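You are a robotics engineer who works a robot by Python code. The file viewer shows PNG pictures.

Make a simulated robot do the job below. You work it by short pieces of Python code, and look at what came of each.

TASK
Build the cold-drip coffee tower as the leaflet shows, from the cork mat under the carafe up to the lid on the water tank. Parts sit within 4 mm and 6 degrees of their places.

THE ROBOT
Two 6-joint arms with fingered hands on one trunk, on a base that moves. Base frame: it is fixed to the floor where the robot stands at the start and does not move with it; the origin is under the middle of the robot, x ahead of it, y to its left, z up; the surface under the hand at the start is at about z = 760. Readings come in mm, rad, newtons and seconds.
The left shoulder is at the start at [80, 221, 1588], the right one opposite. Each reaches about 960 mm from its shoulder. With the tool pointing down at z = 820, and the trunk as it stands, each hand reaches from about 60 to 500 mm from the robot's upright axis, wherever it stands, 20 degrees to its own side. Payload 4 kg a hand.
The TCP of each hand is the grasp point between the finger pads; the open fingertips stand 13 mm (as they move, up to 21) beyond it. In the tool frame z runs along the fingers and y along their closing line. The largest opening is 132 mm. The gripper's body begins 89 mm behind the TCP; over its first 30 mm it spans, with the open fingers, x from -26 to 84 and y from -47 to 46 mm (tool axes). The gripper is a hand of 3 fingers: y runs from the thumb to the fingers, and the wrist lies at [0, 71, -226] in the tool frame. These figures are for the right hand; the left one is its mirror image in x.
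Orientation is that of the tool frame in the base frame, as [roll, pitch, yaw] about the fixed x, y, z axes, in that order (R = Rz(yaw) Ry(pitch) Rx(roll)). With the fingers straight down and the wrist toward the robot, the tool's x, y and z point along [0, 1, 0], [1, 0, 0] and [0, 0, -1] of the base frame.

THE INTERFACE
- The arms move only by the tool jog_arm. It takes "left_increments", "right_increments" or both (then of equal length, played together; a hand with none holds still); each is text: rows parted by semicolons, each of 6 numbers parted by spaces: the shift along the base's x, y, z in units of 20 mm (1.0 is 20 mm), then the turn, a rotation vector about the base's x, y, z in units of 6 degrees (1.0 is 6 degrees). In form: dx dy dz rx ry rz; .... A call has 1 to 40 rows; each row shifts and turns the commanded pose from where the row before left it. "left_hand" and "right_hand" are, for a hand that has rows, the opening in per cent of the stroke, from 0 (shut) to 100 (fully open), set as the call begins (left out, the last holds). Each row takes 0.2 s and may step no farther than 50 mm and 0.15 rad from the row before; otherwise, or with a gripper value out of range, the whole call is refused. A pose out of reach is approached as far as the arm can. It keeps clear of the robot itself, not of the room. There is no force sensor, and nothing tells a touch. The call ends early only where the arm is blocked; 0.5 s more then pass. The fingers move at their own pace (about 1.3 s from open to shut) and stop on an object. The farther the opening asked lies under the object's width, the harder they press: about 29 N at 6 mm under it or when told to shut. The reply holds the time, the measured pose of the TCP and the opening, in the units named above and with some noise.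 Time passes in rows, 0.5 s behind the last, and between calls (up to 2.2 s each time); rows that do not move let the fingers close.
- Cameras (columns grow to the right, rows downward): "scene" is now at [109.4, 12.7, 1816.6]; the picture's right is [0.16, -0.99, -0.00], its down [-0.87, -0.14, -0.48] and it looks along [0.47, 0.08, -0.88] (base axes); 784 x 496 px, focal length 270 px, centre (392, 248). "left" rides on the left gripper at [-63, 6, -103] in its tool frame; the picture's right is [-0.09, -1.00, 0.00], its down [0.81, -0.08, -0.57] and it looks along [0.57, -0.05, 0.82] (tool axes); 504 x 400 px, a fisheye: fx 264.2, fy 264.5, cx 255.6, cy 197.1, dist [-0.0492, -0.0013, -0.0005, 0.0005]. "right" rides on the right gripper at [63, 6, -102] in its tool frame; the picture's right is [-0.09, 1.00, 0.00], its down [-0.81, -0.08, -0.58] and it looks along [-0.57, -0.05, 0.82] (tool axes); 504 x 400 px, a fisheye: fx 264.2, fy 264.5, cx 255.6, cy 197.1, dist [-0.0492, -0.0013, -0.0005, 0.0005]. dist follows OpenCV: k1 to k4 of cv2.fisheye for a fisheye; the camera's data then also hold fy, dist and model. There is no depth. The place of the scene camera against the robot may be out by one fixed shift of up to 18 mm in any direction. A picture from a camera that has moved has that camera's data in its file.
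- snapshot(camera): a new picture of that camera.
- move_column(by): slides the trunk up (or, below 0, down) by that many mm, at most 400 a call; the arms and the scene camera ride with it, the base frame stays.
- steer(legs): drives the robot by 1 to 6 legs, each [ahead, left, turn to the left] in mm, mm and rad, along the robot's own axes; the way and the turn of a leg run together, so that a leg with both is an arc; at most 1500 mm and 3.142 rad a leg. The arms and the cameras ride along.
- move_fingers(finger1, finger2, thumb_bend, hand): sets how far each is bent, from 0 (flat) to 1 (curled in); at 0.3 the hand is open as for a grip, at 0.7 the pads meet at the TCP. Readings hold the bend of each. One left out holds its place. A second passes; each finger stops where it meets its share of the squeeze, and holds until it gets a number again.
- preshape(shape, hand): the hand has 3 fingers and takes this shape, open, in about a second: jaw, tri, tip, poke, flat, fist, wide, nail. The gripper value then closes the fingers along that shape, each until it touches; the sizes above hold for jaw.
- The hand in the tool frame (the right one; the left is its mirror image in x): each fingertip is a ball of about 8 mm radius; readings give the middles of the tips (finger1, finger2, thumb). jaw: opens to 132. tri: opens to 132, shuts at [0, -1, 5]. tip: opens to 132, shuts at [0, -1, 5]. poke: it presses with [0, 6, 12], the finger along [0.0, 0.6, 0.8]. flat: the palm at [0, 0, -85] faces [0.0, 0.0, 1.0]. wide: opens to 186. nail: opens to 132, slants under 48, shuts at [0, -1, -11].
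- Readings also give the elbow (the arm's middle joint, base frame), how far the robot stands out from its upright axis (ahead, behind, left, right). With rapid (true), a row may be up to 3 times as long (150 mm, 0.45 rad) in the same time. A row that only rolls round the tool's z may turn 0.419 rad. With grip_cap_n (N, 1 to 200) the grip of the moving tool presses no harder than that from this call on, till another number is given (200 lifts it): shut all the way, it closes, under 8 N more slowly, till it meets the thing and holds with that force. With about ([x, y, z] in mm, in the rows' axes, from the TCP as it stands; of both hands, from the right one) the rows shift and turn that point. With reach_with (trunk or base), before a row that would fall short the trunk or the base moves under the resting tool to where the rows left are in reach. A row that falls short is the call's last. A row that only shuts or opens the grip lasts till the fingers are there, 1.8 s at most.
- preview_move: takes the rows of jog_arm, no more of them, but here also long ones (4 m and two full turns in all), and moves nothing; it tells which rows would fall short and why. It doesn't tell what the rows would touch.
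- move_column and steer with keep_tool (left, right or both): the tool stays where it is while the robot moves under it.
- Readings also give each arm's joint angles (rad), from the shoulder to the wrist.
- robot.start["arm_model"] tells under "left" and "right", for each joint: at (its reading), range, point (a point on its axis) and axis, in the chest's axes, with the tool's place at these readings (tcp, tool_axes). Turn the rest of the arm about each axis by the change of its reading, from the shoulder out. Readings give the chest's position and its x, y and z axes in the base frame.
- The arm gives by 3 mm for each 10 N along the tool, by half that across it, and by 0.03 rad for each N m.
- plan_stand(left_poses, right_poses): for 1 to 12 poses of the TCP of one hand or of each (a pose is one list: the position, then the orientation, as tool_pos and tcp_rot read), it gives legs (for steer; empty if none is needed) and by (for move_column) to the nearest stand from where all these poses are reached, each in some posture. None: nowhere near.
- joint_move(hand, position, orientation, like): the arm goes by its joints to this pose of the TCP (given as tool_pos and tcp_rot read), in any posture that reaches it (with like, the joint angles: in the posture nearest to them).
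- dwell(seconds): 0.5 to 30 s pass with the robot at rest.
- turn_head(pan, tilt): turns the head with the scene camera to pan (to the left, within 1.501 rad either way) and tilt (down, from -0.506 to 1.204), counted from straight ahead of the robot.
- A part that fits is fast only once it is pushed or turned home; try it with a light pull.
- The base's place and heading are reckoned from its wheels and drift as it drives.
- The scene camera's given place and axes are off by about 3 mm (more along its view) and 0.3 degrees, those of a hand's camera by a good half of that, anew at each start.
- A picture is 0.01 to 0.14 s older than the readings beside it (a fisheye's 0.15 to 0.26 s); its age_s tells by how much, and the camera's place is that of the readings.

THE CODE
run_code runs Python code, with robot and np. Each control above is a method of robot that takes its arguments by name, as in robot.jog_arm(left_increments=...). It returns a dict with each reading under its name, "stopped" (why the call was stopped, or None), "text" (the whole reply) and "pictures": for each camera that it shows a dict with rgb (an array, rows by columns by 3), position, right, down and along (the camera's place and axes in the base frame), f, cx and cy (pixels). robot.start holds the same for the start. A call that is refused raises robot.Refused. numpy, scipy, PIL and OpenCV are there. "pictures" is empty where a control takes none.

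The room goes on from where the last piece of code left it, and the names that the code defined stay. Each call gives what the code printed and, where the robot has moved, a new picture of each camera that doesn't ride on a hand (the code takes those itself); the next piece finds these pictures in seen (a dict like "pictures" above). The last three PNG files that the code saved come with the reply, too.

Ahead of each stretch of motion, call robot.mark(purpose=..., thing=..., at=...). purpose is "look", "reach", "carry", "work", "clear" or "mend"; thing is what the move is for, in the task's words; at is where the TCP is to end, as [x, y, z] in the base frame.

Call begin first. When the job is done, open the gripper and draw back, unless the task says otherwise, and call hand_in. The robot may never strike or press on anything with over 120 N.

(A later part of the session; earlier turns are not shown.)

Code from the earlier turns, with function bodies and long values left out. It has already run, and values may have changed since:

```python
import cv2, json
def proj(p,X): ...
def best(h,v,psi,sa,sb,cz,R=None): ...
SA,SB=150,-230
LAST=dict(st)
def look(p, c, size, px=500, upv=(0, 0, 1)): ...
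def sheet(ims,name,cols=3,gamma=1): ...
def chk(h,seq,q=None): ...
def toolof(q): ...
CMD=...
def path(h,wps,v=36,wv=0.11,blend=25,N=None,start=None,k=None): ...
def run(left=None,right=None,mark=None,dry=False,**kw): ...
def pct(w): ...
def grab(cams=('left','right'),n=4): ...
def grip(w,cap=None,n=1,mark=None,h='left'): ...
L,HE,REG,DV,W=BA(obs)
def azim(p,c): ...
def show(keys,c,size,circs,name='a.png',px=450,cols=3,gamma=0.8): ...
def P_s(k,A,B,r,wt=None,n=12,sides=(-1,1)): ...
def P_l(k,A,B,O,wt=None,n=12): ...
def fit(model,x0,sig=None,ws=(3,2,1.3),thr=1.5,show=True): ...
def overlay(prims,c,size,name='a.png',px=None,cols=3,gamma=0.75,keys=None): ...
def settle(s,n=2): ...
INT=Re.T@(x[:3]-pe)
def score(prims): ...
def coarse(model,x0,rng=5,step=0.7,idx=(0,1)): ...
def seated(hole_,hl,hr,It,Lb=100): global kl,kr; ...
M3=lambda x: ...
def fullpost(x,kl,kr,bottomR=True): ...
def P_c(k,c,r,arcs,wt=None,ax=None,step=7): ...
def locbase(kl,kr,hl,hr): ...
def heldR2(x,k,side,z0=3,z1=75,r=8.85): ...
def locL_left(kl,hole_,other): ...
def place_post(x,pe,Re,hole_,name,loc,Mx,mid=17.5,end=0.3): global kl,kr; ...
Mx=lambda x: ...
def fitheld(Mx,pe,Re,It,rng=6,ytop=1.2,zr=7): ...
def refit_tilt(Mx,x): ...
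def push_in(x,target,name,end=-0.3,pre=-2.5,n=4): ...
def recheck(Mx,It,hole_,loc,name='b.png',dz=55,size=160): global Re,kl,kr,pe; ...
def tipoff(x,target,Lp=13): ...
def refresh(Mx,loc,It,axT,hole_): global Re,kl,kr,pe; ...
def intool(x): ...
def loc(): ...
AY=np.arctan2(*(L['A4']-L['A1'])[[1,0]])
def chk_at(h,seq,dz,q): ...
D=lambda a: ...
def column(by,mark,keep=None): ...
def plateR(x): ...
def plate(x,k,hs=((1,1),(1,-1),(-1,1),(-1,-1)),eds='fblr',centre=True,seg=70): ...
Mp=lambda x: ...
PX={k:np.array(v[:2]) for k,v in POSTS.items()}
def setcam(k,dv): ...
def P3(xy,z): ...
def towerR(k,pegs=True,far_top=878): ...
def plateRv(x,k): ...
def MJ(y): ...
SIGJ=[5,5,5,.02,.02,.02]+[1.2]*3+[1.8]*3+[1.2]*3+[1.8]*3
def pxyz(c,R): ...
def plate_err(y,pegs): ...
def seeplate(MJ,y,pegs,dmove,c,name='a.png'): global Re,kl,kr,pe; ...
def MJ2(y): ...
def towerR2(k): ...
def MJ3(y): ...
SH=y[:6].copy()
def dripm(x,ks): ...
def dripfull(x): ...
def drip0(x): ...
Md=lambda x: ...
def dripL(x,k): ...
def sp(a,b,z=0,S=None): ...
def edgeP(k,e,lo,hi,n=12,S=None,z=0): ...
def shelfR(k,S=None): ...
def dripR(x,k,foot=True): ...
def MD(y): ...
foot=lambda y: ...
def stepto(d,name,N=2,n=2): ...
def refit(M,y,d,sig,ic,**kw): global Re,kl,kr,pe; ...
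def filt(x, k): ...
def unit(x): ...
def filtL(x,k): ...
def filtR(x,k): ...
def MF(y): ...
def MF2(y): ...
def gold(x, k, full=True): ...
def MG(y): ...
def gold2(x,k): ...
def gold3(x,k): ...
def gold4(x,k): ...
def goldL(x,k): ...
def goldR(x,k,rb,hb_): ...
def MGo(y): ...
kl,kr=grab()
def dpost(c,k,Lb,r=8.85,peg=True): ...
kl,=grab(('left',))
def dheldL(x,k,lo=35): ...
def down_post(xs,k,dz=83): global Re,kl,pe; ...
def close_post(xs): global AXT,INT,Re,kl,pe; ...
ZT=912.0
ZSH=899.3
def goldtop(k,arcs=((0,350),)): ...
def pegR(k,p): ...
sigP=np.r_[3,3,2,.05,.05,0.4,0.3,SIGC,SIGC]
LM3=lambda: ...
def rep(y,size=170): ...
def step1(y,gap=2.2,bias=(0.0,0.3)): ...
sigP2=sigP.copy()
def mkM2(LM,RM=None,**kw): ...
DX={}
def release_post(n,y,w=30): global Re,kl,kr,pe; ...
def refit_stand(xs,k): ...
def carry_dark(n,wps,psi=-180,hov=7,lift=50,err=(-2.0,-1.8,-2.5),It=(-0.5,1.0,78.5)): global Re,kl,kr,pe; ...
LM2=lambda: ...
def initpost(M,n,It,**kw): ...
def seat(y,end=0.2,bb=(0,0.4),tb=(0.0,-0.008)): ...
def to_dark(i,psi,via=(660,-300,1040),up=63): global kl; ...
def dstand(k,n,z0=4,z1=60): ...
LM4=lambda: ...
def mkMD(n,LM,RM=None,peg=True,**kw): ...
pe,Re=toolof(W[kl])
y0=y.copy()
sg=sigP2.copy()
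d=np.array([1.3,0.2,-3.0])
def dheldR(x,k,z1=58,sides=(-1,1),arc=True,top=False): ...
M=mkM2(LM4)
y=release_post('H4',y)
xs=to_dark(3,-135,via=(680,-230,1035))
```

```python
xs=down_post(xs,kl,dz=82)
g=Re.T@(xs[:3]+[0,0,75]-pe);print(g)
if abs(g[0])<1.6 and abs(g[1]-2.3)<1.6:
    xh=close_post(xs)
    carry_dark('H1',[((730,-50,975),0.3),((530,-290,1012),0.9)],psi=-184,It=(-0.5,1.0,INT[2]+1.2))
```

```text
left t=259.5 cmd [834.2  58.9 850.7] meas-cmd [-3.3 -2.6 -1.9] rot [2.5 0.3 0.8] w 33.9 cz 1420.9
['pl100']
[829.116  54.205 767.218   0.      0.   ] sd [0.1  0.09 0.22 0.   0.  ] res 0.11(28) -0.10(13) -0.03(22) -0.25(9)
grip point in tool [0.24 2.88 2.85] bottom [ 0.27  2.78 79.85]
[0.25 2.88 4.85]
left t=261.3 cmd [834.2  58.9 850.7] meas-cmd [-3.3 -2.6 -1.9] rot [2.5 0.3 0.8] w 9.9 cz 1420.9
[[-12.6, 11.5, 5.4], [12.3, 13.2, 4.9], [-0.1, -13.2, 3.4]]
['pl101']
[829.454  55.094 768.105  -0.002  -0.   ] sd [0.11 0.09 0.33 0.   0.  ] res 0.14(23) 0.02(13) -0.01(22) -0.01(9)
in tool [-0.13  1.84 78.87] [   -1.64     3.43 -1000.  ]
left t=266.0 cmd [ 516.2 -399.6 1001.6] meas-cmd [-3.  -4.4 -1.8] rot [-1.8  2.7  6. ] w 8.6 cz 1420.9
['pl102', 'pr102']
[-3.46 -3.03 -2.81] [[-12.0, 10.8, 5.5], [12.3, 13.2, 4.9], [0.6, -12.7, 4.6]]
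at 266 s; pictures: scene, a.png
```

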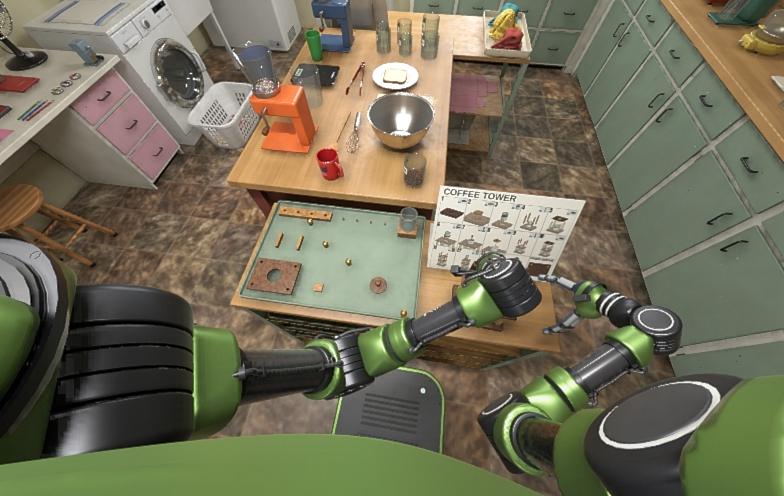

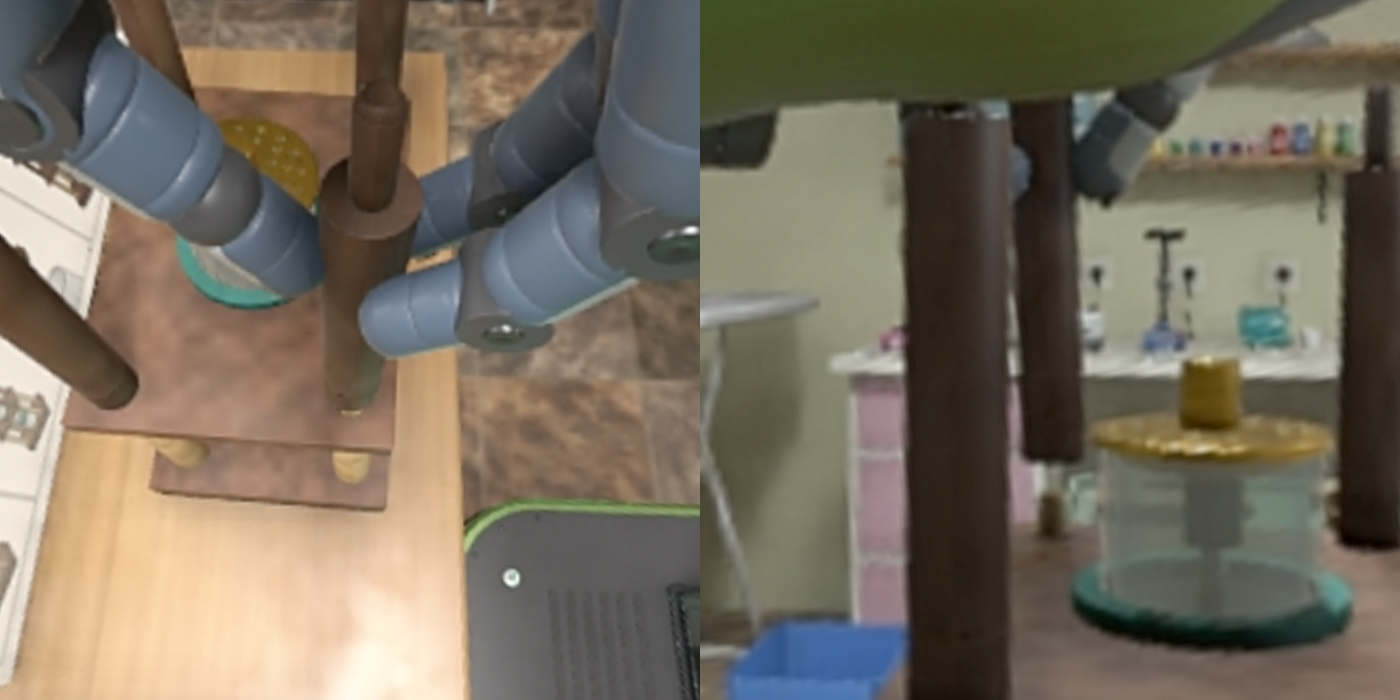

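```python
LM1=lambda:[edgeP(kl,'l',-54,54,14),edgeP(kl,'b',5,50,8),edgeP(kl,'f',48,75,8),edgeP(kl,'r',-30,30,8)]+dstand(kl,'H4',4,40)
M=mkMD('H1',LM1,peg=True)
y=initpost(M,'H1',[0,0,80]);y=fit(M,y,sig=sigP,ws=(3,2,1.3));pe,Re=toolof(W[kl]);rep(y)
show([kl,kr],P3(PX['H1'],910),50,[(P3(y[5:7],899.7),4),(P3(y[5:7],910),4)],'b.png',px=600)
```

```text
[ 513.178 -401.218  920.291   -0.035   -0.011] sd [0.07 0.12 0.15 0.   0.  ] res 0.43(27) 0.12(13) 0.12(19) 0.27(10) 0.23(32) -0.10(13)
[ 513.697 -401.073  920.013   -0.03    -0.009  513.184 -400.841    1.477    1.204    0.401   -3.556    1.512   -5.137    0.966   -0.046    2.878   -5.432    1.789    0.668] sd [0.12 0.18 0.19 0.   0.   0.24 0.3  0.45 0.41 0.43 2.16 1.95 1.97 0.34 0.24 0.27 1.31 0.8  1.32] res 0.40(27) -0.15(13) -0.07(20) 0.22(9) -0.04(13) -0.72(5) -0.17(8) 0.19(8) 0.08(20) 0.21(32) -0.02(13) 0.59(12) -0.21(12) -0.02(8) 0.00(8) -0.04(28) -0.06(28) -0.08(14) 0.18(14) -0.19(11) -0.05(6) -0.13(6) -0.12(4) 0.01(4)
bottom-peg [ 0.51 -0.23  8.01] tilt [-29.8   -9.43] peg-PX [-0.05  0.03] in tool [-1.14 -0.17 79.36] tool [-2.46 -2.2  -2.19]
at 266 s; pictures: a.png, b.png
```

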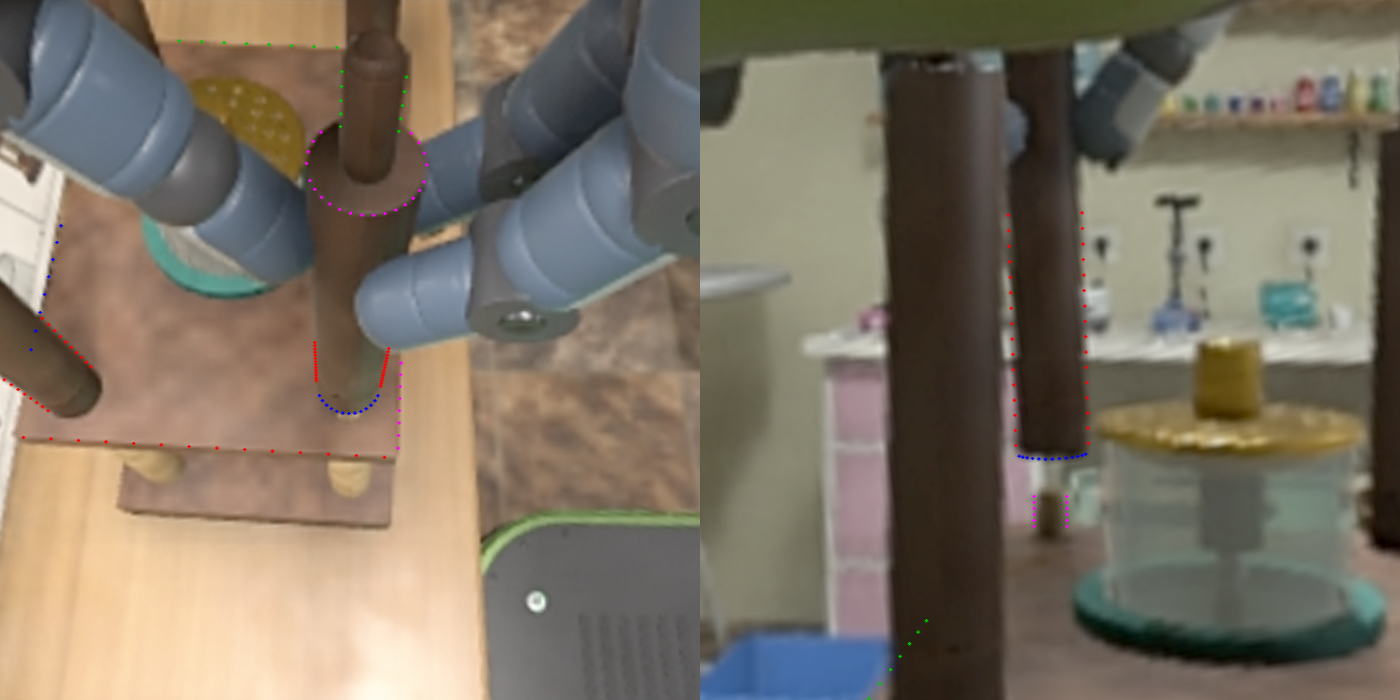

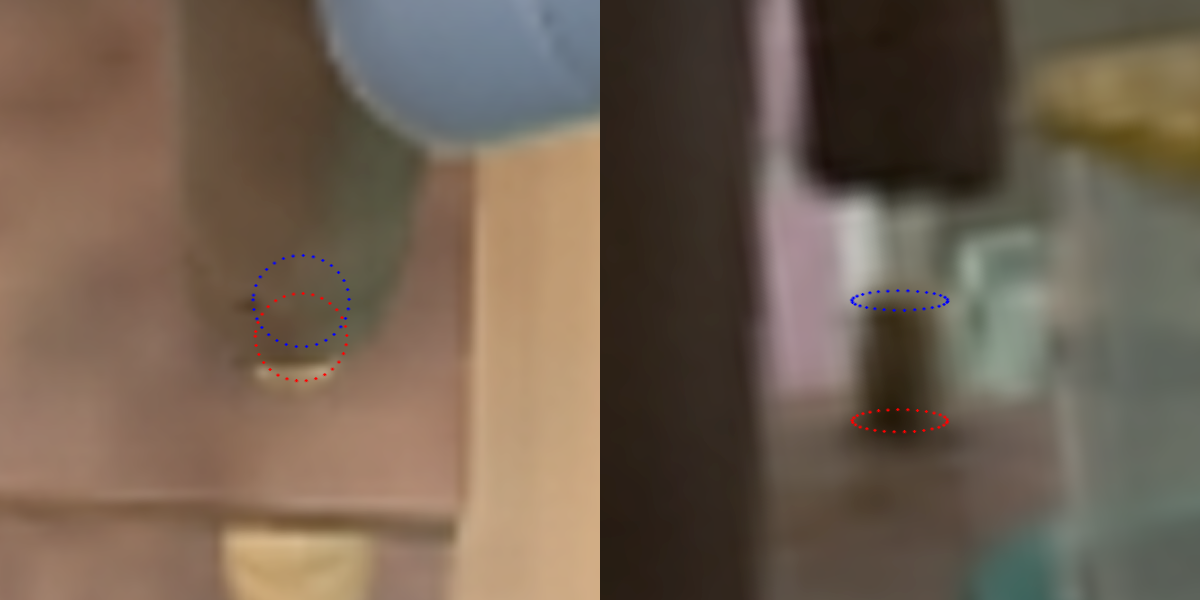

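```python
d=step1(y,gap=2.2,bias=(0.1,0.7));y=refit(M,y,d,sigP2,7);rep(y,120)
```

```text
left t=266.9 cmd [ 516.  -398.6  995.8] meas-cmd [-3.3 -3.8 -2. ] rot [-4.   0.9  6. ] w 9.7 cz 1420.9
['pl103', 'pr103']
tool [-2.9  -3.32 -2.81] in tool [-0.57  0.32 79.37]
bottom-peg [-0.4  -0.84  1.57] tilt [-22.01  -5.79] peg-PX [-0.01  0.04] in tool [-0.57  0.32 79.37] tool [-2.9  -3.32 -2.81]
at 267 s; pictures: scene, a.png
```

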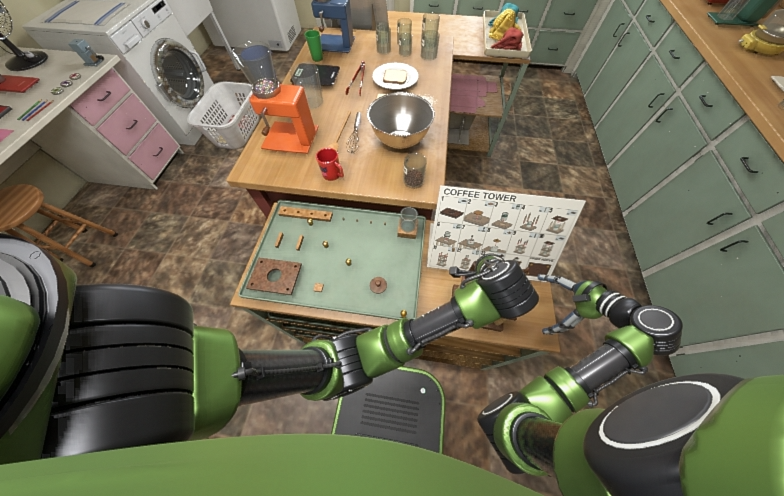

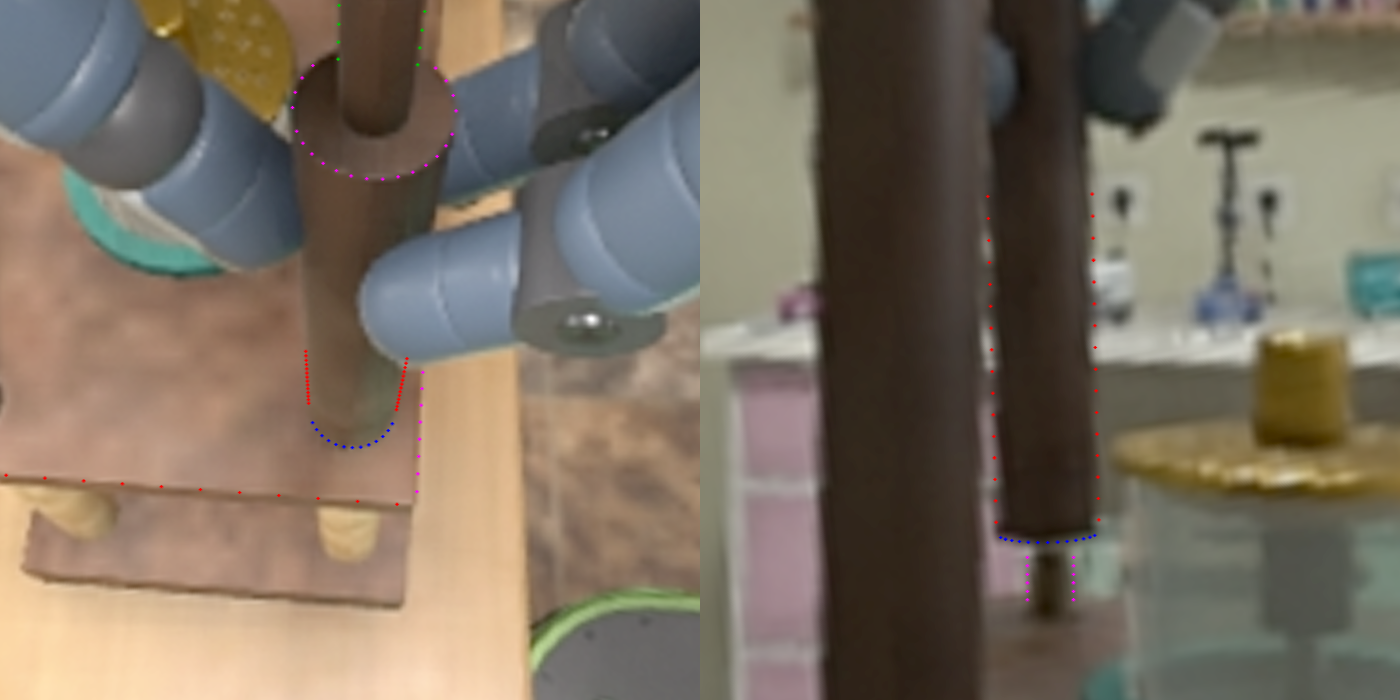

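```python
def seat(y,end=0.2,bb=(0,0.4),tb=(0.0,-0.008)):
    off=y[:3]-P3(y[5:7],ZSH)-[bb[0],bb[1],0];t=y[3:5]-np.array(tb);p0,R0=CMD['left']
    gap=y[2]-ZT;dz1=-max(2.0,gap+3.0);pa=p0+[-off[0],-off[1],-0.3*gap];p1=p0+[-off[0],-off[1],dz1]
    d=np.array([-off[0]-73*t[0],-off[1]-73*t[1],end-off[2]]);p2=p0+d*[1,1,0]+[0,0,dz1-4]
    s=[(pa,R0),(p1,R0),(p2,R0)]+path('left',[(p0+d,R0)],N=2,start=(p2,R0),k=0.3)
    print('d',d);run(settle(s,1),mark=('carry','dark post'));return d
d=seat(y,end=-2.6,bb=(-0.2,0.3),tb=(0.002,-0.005))
M=mkM2(LM1);y0=y.copy();y0[:3]=P3(y[5:7]+[0,0.4],ZSH+0.6);y0[3:5]=[-0.002,-0.006]
y=refit(M,y0,np.zeros(3),sg,7);rep(y,120);print(y[2]-ZSH)
```

```text
d [  1.96   1.2  -16.87]
left t=268.5 cmd [ 517.9 -397.5  978.9] meas-cmd [-1.9 -2.3  1.4] rot [-6.  -0.2  8. ] w 9.9 cz 1421.6
['pl104', 'pr104']
tool [-1.92 -2.   -0.49] in tool [ 0.33  2.23 78.95]
bottom-peg [  0.69   0.63 -12.56] tilt [2.88 5.15] peg-PX [-0.01  0.04] in tool [ 0.33  2.23 78.95] tool [-1.92 -2.   -0.49]
0.14171943437145273
at 269 s; pictures: scene, a.png
```

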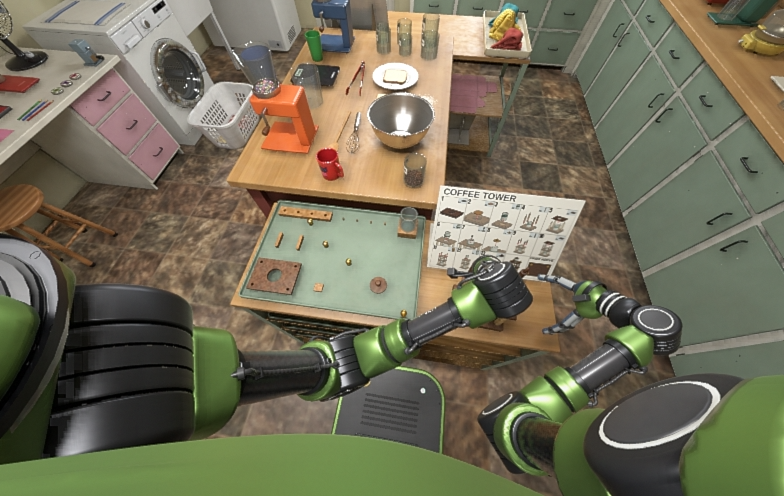

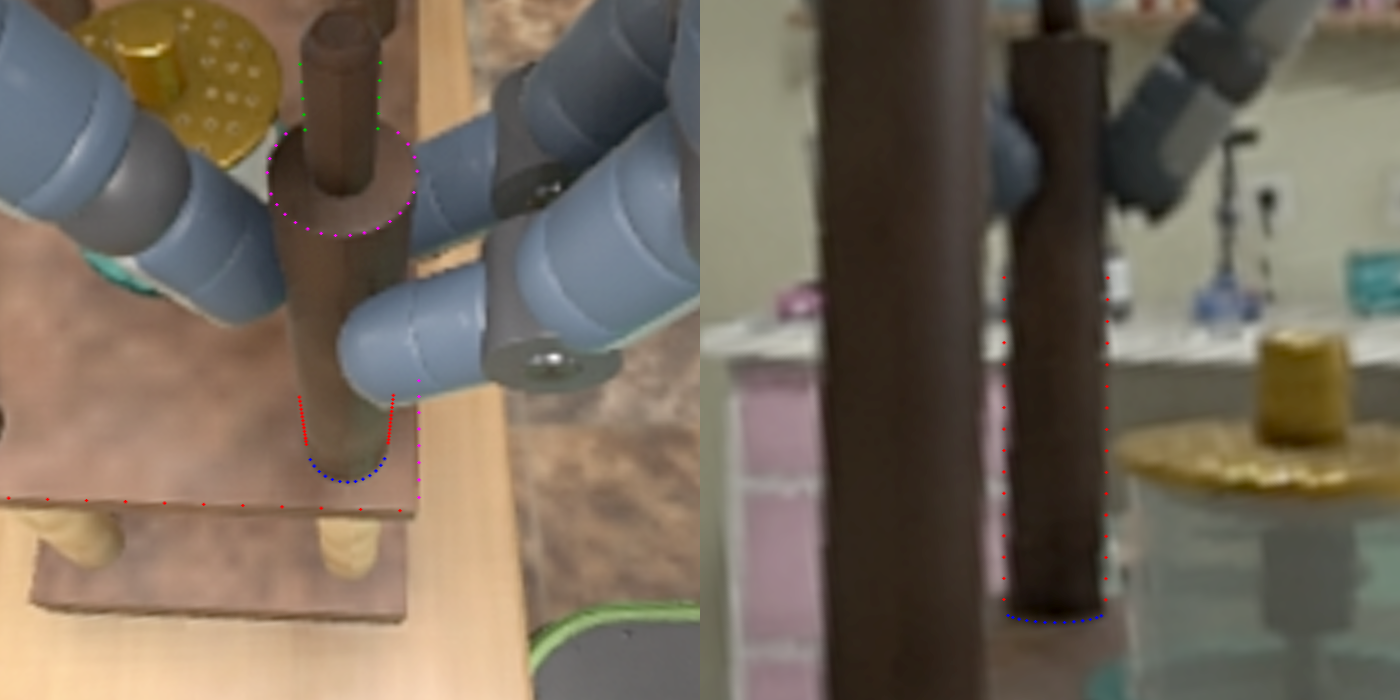

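```python
y=release_post('H1',y)
print(SIGJ,L['Ac'],AY,SH);print({n:(DX[n][:2]).round(2) for n in DX})
```

```text
left t=269.7 cmd [ 517.9 -397.5  978.9] meas-cmd [-2.6 -2.3 -3. ] rot [-4.  -0.3  8. ] w 32.7 cz 1420.5
['pl105', 'pr105']
tool [-2.06 -1.82 -3.14] in tool [ 0.82  1.83 76.47]
free: off [ 0.78  0.5  -0.02] tilt [-0.64 -4.61] top [ 513.95 -400.78  996.28]
[5, 5, 5, 0.02, 0.02, 0.02, 1.2, 1.2, 1.2, 1.8, 1.8, 1.8, 1.2, 1.2, 1.2, 1.8, 1.8, 1.8] [551.87 224.76 794.93] 0.01641820642698796 [ 553.92 -465.11  899.26   -0.      0.     -0.04]
{'H3': array([ 593.33, -528.17]), 'H2': array([ 508.48, -524.47]), 'H4': array([ 598.26, -403.83]), 'H1': array([ 514.01, -400.33])}
at 270 s; pictures: scene, b.png
```

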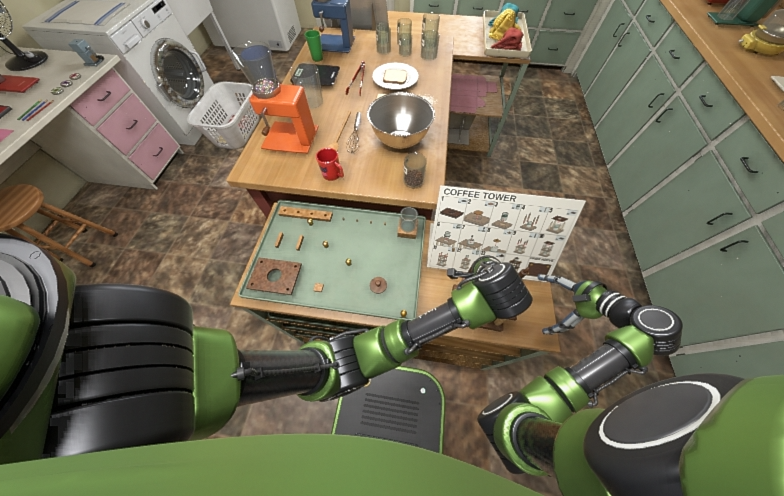

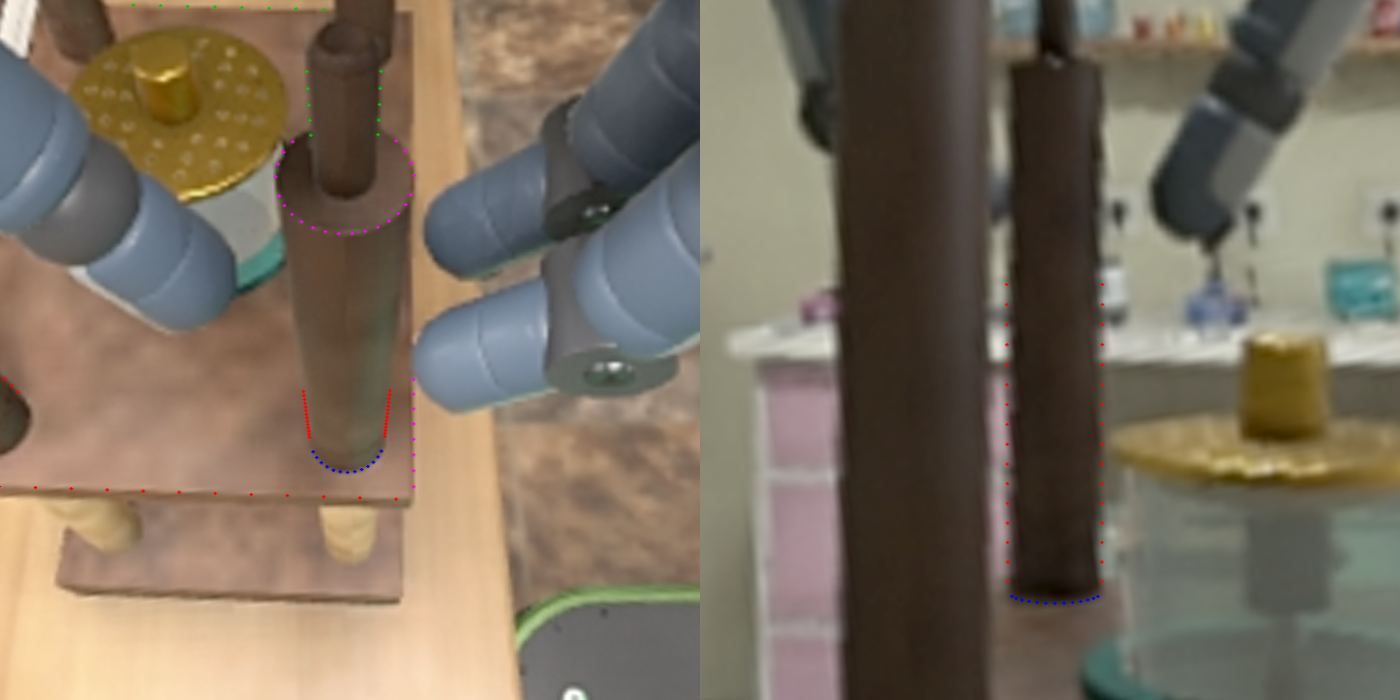

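```python
FN=[(643,-9),(702,90),(790,172),(492,-225)]
def bm(p,cz,psis):
    r=[(round(float(best('left',p,ps,SA-6,SB,cz)[0]),2),ps) for ps in psis];return max(r)
for cz in (1440,1460,1480,1500,1520,1555):
    print(cz,'fin',[bm((*f,792),cz,range(-165,-85,10)) for f in FN],'tank',bm((825,-205,865),cz,range(-175,-105,10)),'lid',bm((578,-128,800),cz,range(-165,-85,10)))
    print('    place',[round(float(best('left',(*PX[n],1055),-184,SA-6,SB,cz)[0]),2) for n in PX],'top',[round(float(best('left',(553,-465,z),-184,SA-6,SB,cz)[0]),2) for z in (1100,1130,1160)],'plateA',[round(float(best('left',(552,225,z),1,SA-6,SB,cz)[0]),2) for z in (795,817,840)])
```

```text
1440 fin [(0.86, -135), (0.89, -125), (0.81, -125), (0.74, -165)] tank (0.86, -155) lid (0.84, -155)
    place [0.45, 0.31, 0.35, 0.23] top [0.23, 0.18, 0.12] plateA [-0.08, -0.15, -0.21]
1460 fin [(0.91, -135), (0.93, -125), (0.69, -135), (0.78, -165)] tank (0.77, -155) lid (0.89, -155)
    place [0.49, 0.35, 0.39, 0.28] top [0.27, 0.21, 0.16] plateA [-0.02, -0.09, -0.16]
1480 fin [(0.96, -135), (0.98, -125), (0.6, -135), (0.83, -165)] tank (0.73, -165) lid (0.94, -155)
    place [0.53, 0.39, 0.44, 0.32] top [0.31, 0.25, 0.19] plateA [0.04, -0.03, -0.1]
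1500 fin [(1.01, -135), (1.03, -125), (0.44, -145), (0.87, -165)] tank (0.6, -165) lid (0.99, -155)
    place [0.57, 0.43, 0.48, 0.37] top [0.35, 0.29, 0.23] plateA [0.11, 0.03, -0.04]
1520 fin [(1.06, -135), (0.95, -125), (-1.0, -95), (0.92, -165)] tank (0.5, -175) lid (1.04, -155)
    place [0.62, 0.47, 0.53, 0.41] top [0.4, 0.33, 0.27] plateA [0.18, 0.1, 0.02]
1555 fin [(1.05, -135), (0.78, -135), (-1.0, -95), (1.0, -165)] tank (-1.0, -115) lid (1.09, -155)
    place [0.7, 0.55, 0.61, 0.5] top [0.47, 0.41, 0.34] plateA [0.35, 0.24, 0.15]
at 270 s; pictures: none, as the robot has not moved
```

```python
column(134,('clear','dark post'))
p0,R0=CMD['left'];psiA=np.degrees(AY)
pg=np.array([L['Ac'][0],L['Ac'][1],L['Ac'][2]+22])+[1.5,1.5,2];Rg=D(psiA)
s=path('left',[([535,-270,1075],D(-145)),([550,-40,985],D(-80)),([553,150,890],D(-25)),(pg+[0,0,28],Rg),(pg,Rg)],v=40,wv=0.135,blend=22)
print(len(s));run(settle(s),dry=True)
```

```text
left t=271.8 cmd [ 517.9 -397.5 1112.9] meas-cmd [-2.  -2.8 -2.7] rot [-4.  -0.3  8. ] w 33.0 cz 1556.9
right t=271.8 cmd [ 548.8 -619.2 1045.6] meas-cmd [-1.9 -0.8 -2. ] rot [ 2.9 -0.9 -2.2] w 132.0 cz 1556.9
[-809.0, 31.0]
28
left rows 30 max step 29.1 mm 0.132 rad min margin -0.01 q end [ 0.54  0.37  0.77 -0.33 -1.76 -0.48]
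left hand would fall short: row 16 (row 16: joint 5 at its end (1 is at the shoulder); short by 7.0 mm and 0.052 rad; another posture of the arm reaches the last pose; with reach_with the robot looks for a place from which the rows are in reach)
left fingertips at the last pose, as now bent (base frame): [[459.0, 407.0, 812.0], [449.0, 430.0, 812.0], [410.0, 400.0, 813.0]]
at 272 s; pictures: scene
```

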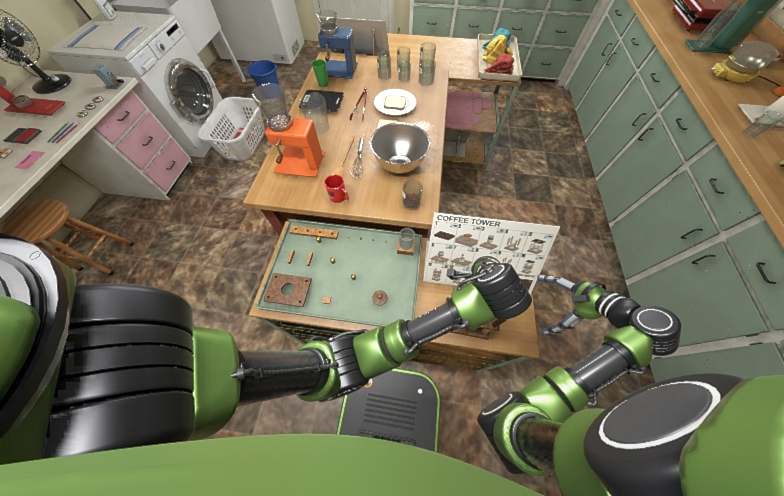

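```python
cz=LAST['chest position'][2]
for (a,b,z) in [(540,-300,1070),(560,-200,1000),(570,-100,930),(570,0,880),(570,100,860),(560,180,850),(552,225,845)]:
    print((a,b,z),[(ps,round(float(best('left',(a,b,z),ps,SA-6,SB,cz)[0]),2)) for ps in (-170,-140,-110,-80,-50,-25,0)])
```

```text
(540, -300, 1070) [(-170, 0.4), (-140, 0.1), (-110, -0.2), (-80, -0.45), (-50, -0.59), (-25, -0.56), (0, -0.41)]
(560, -200, 1000) [(-170, 0.63), (-140, 0.36), (-110, 0.04), (-80, -0.23), (-50, -0.41), (-25, -0.45), (0, -0.37)]
(570, -100, 930) [(-170, 0.5), (-140, 0.68), (-110, 0.34), (-80, 0.04), (-50, -0.17), (-25, -0.26), (0, -0.25)]
(570, 0, 880) [(-170, 0.12), (-140, 0.88), (-110, 0.63), (-80, 0.31), (-50, 0.06), (-25, -0.07), (0, -0.13)]
(570, 100, 860) [(-170, 0.11), (-140, 0.54), (-110, 0.87), (-80, 0.53), (-50, 0.24), (-25, 0.07), (0, -0.02)]
(560, 180, 850) [(-170, 0.48), (-140, 0.2), (-110, 0.96), (-80, 0.7), (-50, 0.39), (-25, 0.2), (0, 0.07)]
(552, 225, 845) [(-170, 0.64), (-140, 0.0), (-110, 0.84), (-80, 0.79), (-50, 0.47), (-25, 0.27), (0, 0.14)]
at 272 s; pictures: none, as the robot has not moved
```

```python
s=path('left',[([545,-250,1050],D(-168)),([570,-60,920],D(-125)),([572,110,868],D(-72)),([557,205,846],D(-22)),(pg+[0,0,14],Rg),(pg,Rg)],v=42,wv=0.135,blend=20)
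m,Q=chk('left',s);print(len(s),m.round(2))
r=run(settle(s),mark=('reach','top plate'),left_hand=100.0)
kl,=grab(('left',));pe,Re=toolof(W[kl]);print(pe-CMD['left'][0],LAST['left_fingertips'])
xa=fit(lambda x:plate(x,kl,eds='lr'),[*L['Ac'],0,0,AY],sig=[5,5,3,.002,.002,.02],ws=(4,2.5,1.3));overlay(plate(xa,kl,eds='lrfb'),L['Ac'],260,px=900)
print('in tool',Re.T@(xa[:3]-pe),'yaw',np.degrees(xa[5]),np.degrees(np.arctan2(Re[1,1],Re[0,1])))
```

```text
29 [0.37 0.38 0.4  0.42 0.46 0.48 0.51 0.53 0.56 0.58 0.6  0.58 0.55 0.53 0.51 0.48 0.46 0.44 0.39 0.35 0.32 0.28 0.26 0.23 0.21 0.2  0.19 0.22 0.25]
left t=278.9 cmd [553.4 226.3 818.9] meas-cmd [-1.5 -3.1 -2.3] rot [-0.   0.6  3.2] w 131.8 cz 1556.0
['pl106']
[-3.92 -2.58 -2.61] [[-12.4, 72.6, 4.8], [12.5, 74.0, 5.1], [-0.2, -74.6, 4.0]]
[550.831 222.336 796.613   0.023  -0.001   0.008] sd [0.09 0.06 0.18 0.   0.   0.  ] res -0.11(14) 0.33(8) -0.41(4) 0.15(8) 0.24(22) -0.20(14) -0.07(10)
in tool [-1.37  1.34 19.7 ] yaw 0.43616313733819967 1.0326798915170963
at 279 s; pictures: scene, a.png
```

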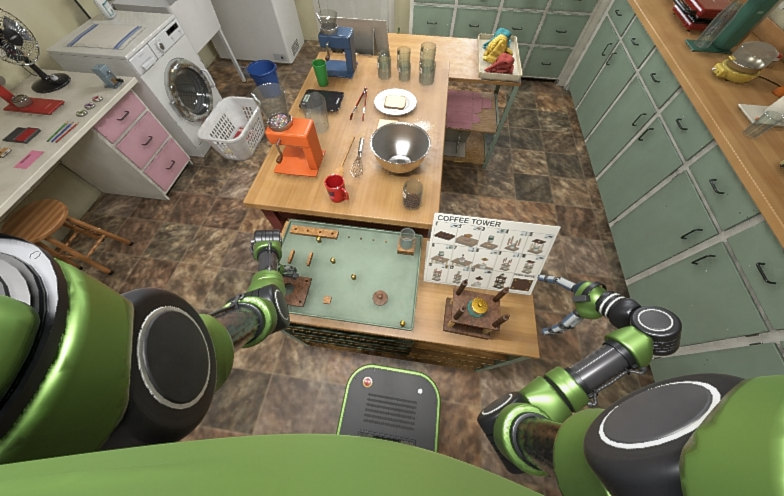

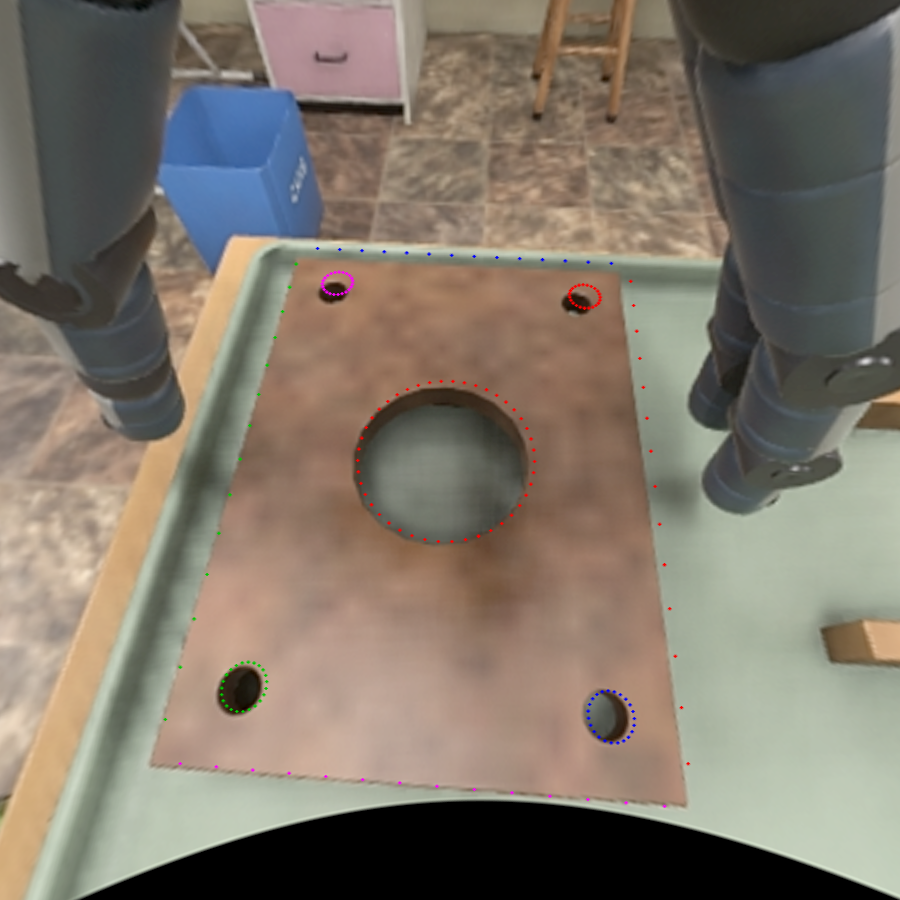

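```python
Mx=lambda x:plate(x,kl,eds='lrfb')
x0=coarse(Mx,[*L['Ac'],0,0,AY],rng=[6,6,3],step=1.0,idx=(0,1,2));print(x0)
xa=fit(Mx,x0,sig=[5,5,3,.003,.003,.02],ws=(2.5,1.5,1.3));overlay(Mx(xa),L['Ac'],260,px=900)
print('in tool',Re.T@(xa[:3]-pe),'yaw',np.degrees(xa[5]),np.degrees(np.arctan2(Re[1,1],Re[0,1])))
```

```text
[548.87 221.76 794.93   0.     0.     0.02]
[549.248 221.91  794.395  -0.001  -0.      0.017] sd [0.03 0.03 0.05 0.   0.   0.  ] res 0.39(23) 0.03(23) 0.23(23) 0.13(23) -0.08(42) 0.05(14) 0.31(10) 0.05(14) 0.00(14)
in tool [-1.77 -0.25 21.92] yaw 0.9506546664765116 1.0326798915170963
at 279 s; pictures: a.png
```

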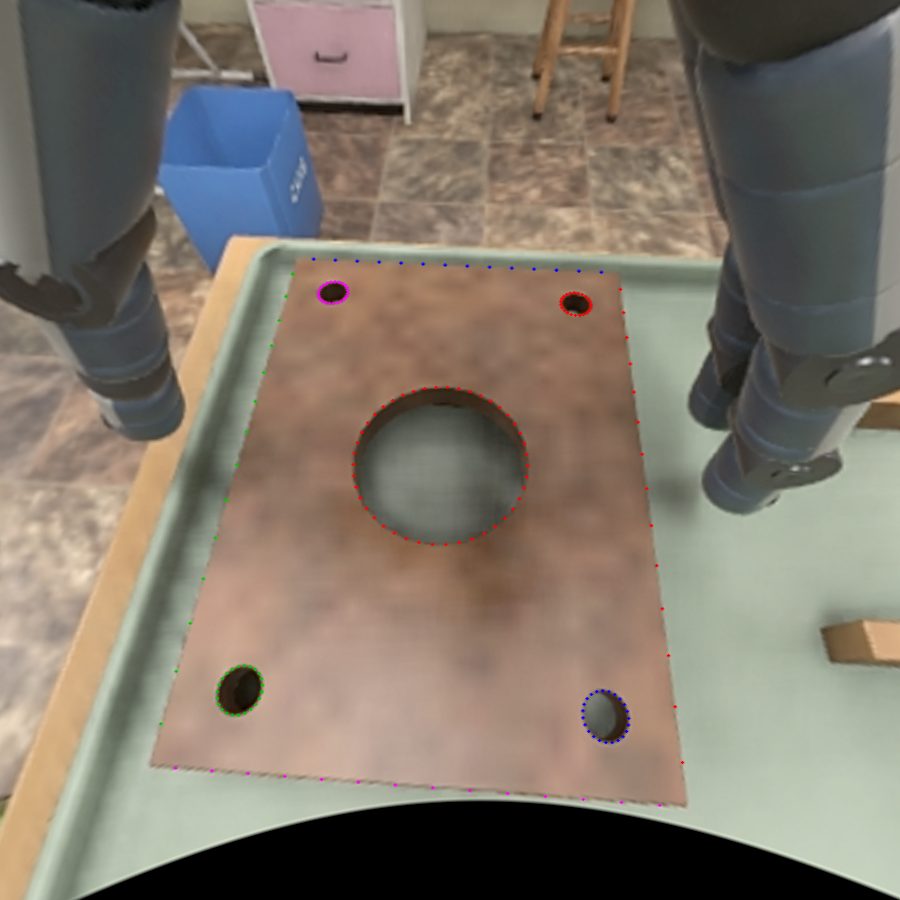

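```python
good=[]
T=np.array([470,222,772.])
for k in W:
    if not k.startswith('p'): continue
    try: uv=proj(W[k],T[None])[0]
    except Exception as e: continue
    d=T-W[k]['position']
    if d@W[k]['along']>0 and np.hypot(uv[0]-255,uv[1]-197)<250 and 10<uv[1]<390 and np.linalg.norm(d)<420: good.append((k,np.round(W[k]['position']).tolist()))
print(good)
ims=[]
for k in [g[0] for g in good][-6:]:
    im,to,_=look(W[k],T,110,450);im=im.copy()
    for z,col in ((767.5,(255,0,0)),(777.5,(0,0,255))):
        for a in (460,470,480):
            for q in to(np.array([[a,b,z] for b in np.arange(190,256,3.)])): cv2.circle(im,(int(q[0]*16),int(q[1]*16)),12,col,-1,cv2.LINE_AA,4)
    ims.append(im)
sheet(ims,'a.png',3)
```

```text
[('pl1', [396.0, 171.0, 1035.0]), ('pl2', [455.0, 74.0, 1035.0]), ('pl3', [456.0, 73.0, 1035.0]), ('pl46', [703.0, 163.0, 917.0]), ('pl47', [706.0, 162.0, 895.0]), ('pl48', [704.0, 162.0, 898.0]), ('pl106', [557.0, 162.0, 919.0])]
at 279 s; pictures: a.png
```

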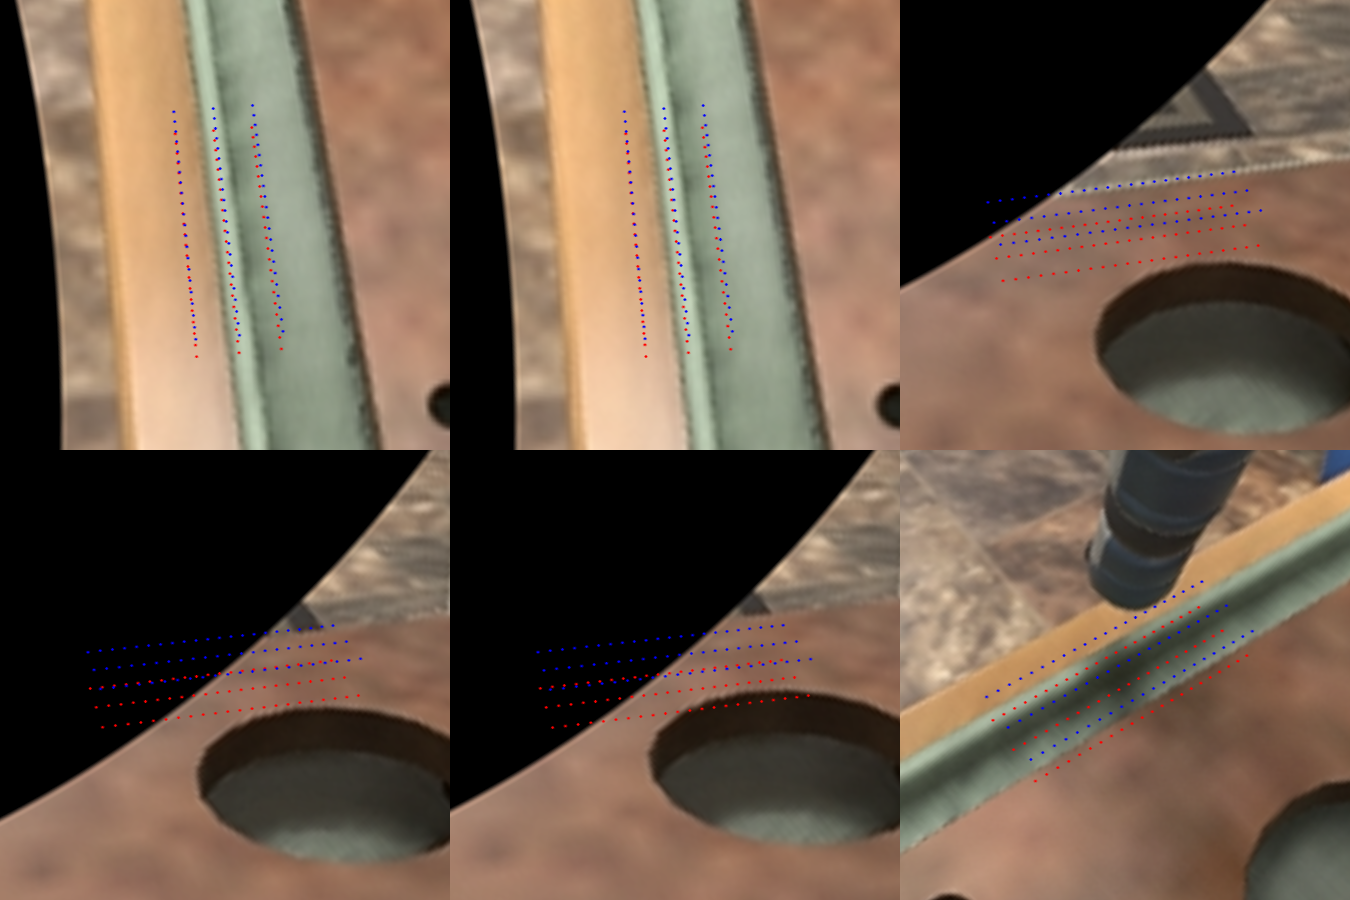

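```python
p0,R0=CMD['left'];d=xa[:3]-(pe+Re@[0,-0.5,-0.3]);print(d)
run(settle(path('left',[(p0+d*[1,1,0.3],R0),(p0+d,R0)],N=4,blend=4),1),mark=('reach','top plate'),left_hand=pct(126))
kl,=grab(('left',));pe,Re=toolof(W[kl]);Mx=lambda x:plate(x,kl,eds='l')+[P_l(kl,np.array(x[:3])+plateR(x)@[sa*58,lo,0],np.array(x[:3])+plateR(x)@[sa*58,hi,0],plateR(x)@[sa,0,0],None,8) for sa in (-1,1) for lo,hi in ((-60,-28),(45,72))]
x0=coarse(Mx,xa,rng=[3,3,3],step=1.0,idx=(0,1,2));xa2=fit(Mx,x0,sig=[5,5,3,.003,.003,.02],ws=(2.5,1.5,1.3));overlay(Mx(xa2),L['Ac'],260,px=800)
print('in tool',Re.T@(xa2[:3]-pe),'yaw',np.degrees(xa2[5]),np.degrees(np.arctan2(Re[1,1],Re[0,1])),LAST['left_fingertips'])
```

```text
[  0.3   -1.75 -22.22]
left t=280.1 cmd [553.7 224.5 796.7] meas-cmd [-1.7 -1.6 -1.8] rot [-0.   0.6  3.2] w 126.0 cz 1556.0
['pl107']
[551.598 223.483 792.42    0.002  -0.001   0.016] sd [0.03 0.03 0.04 0.   0.   0.  ] res 0.28(23) 0.04(23) 0.27(23) 0.02(23) 0.08(43) -0.91(14) 0.23(8) 0.24(8) -0.04(8) 0.08(6)
in tool [ 0.37 -0.74  1.05] yaw 0.9066357643131948 0.9914825177071854 [[-11.2, 71.3, 4.7], [11.9, 71.5, 5.9], [0.2, -72.7, 4.0]]
at 280 s; pictures: scene, a.png
```

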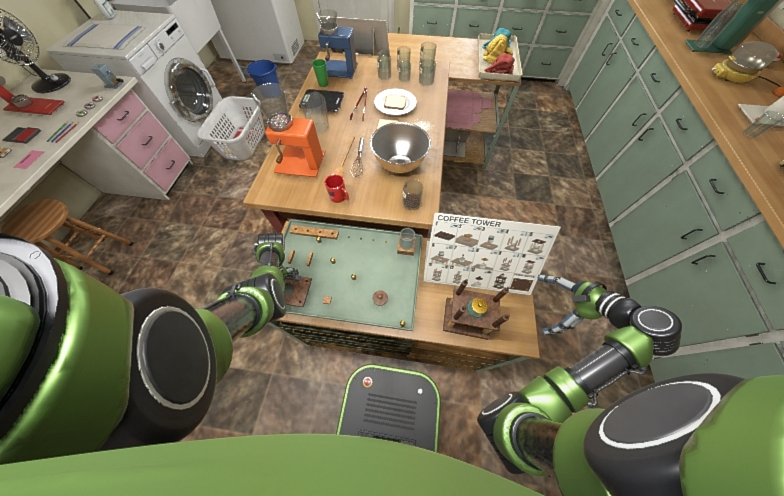

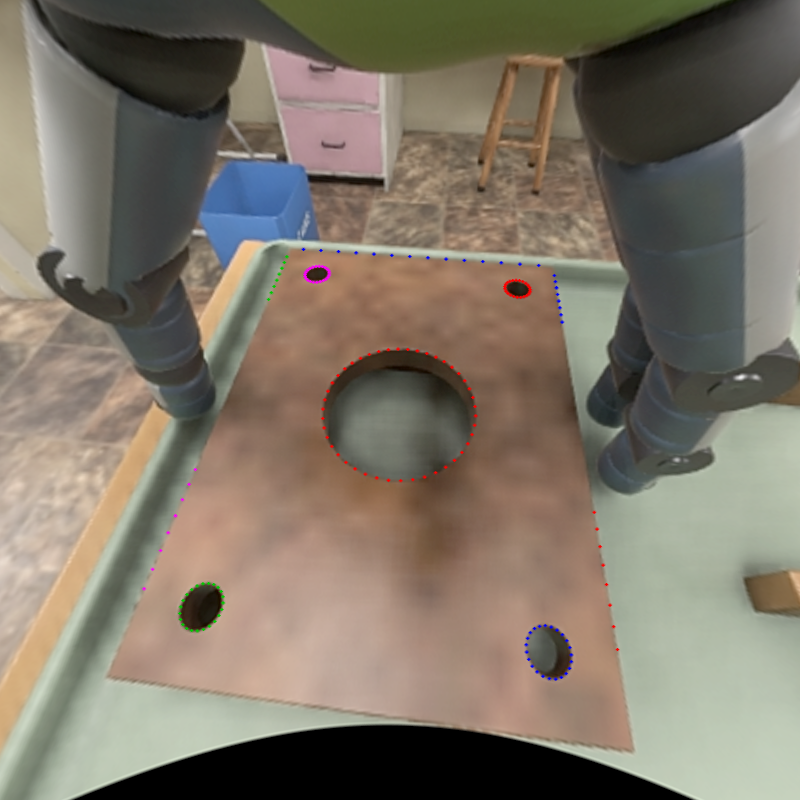

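```python
p0,R0=CMD['left'];run([(p0+[0,0,-1.3],R0)],mark=('reach','top plate'),left_hand=pct(122))
grip(98,cap=18,n=2,mark=('reach','top plate'))
kl,=grab(('left',));pe,Re=toolof(W[kl])
x0=coarse(Mx,xa2,rng=[3,3,3],step=1.0,idx=(0,1,2));xa3=fit(Mx,x0,sig=[5,5,3,.01,.01,.02],ws=(2.5,1.5,1.3));overlay(Mx(xa3),L['Ac'],260,px=800)
PIN=Re.T@(xa3[:3]-pe);PR=Re.T@plateR(xa3)
print('in tool',PIN,'yaw',np.degrees(xa3[5]),np.degrees(np.arctan2(Re[1,1],Re[0,1])),LAST['left_fingertips'])
```

```text
left t=280.7 cmd [553.7 224.5 795.4] meas-cmd [-1.8 -1.8 -1.5] rot [ 1.  -1.6  3.2] w 123.4 cz 1556.0
left t=281.9 cmd [553.7 224.5 795.4] meas-cmd [-2.1 -1.9 -1.4] rot [ 0.  -1.6  3.2] w 115.1 cz 1556.0
['pl108']
[551.682 224.523 794.45    0.001   0.002   0.016] sd [0.03 0.03 0.04 0.   0.   0.  ] res 0.37(23) 0.01(23) 0.32(23) 0.12(23) 0.13(43) -0.45(14) 0.12(7) 0.22(8) 0.04(8) 0.05(6)
in tool [ 0.08 -0.35 -1.6 ] yaw 0.9388993445449582 1.0361721037000007 [[-12.1, 64.1, 6.0], [12.1, 64.0, 5.9], [0.5, -63.9, 4.8]]
at 282 s; pictures: scene, a.png
```

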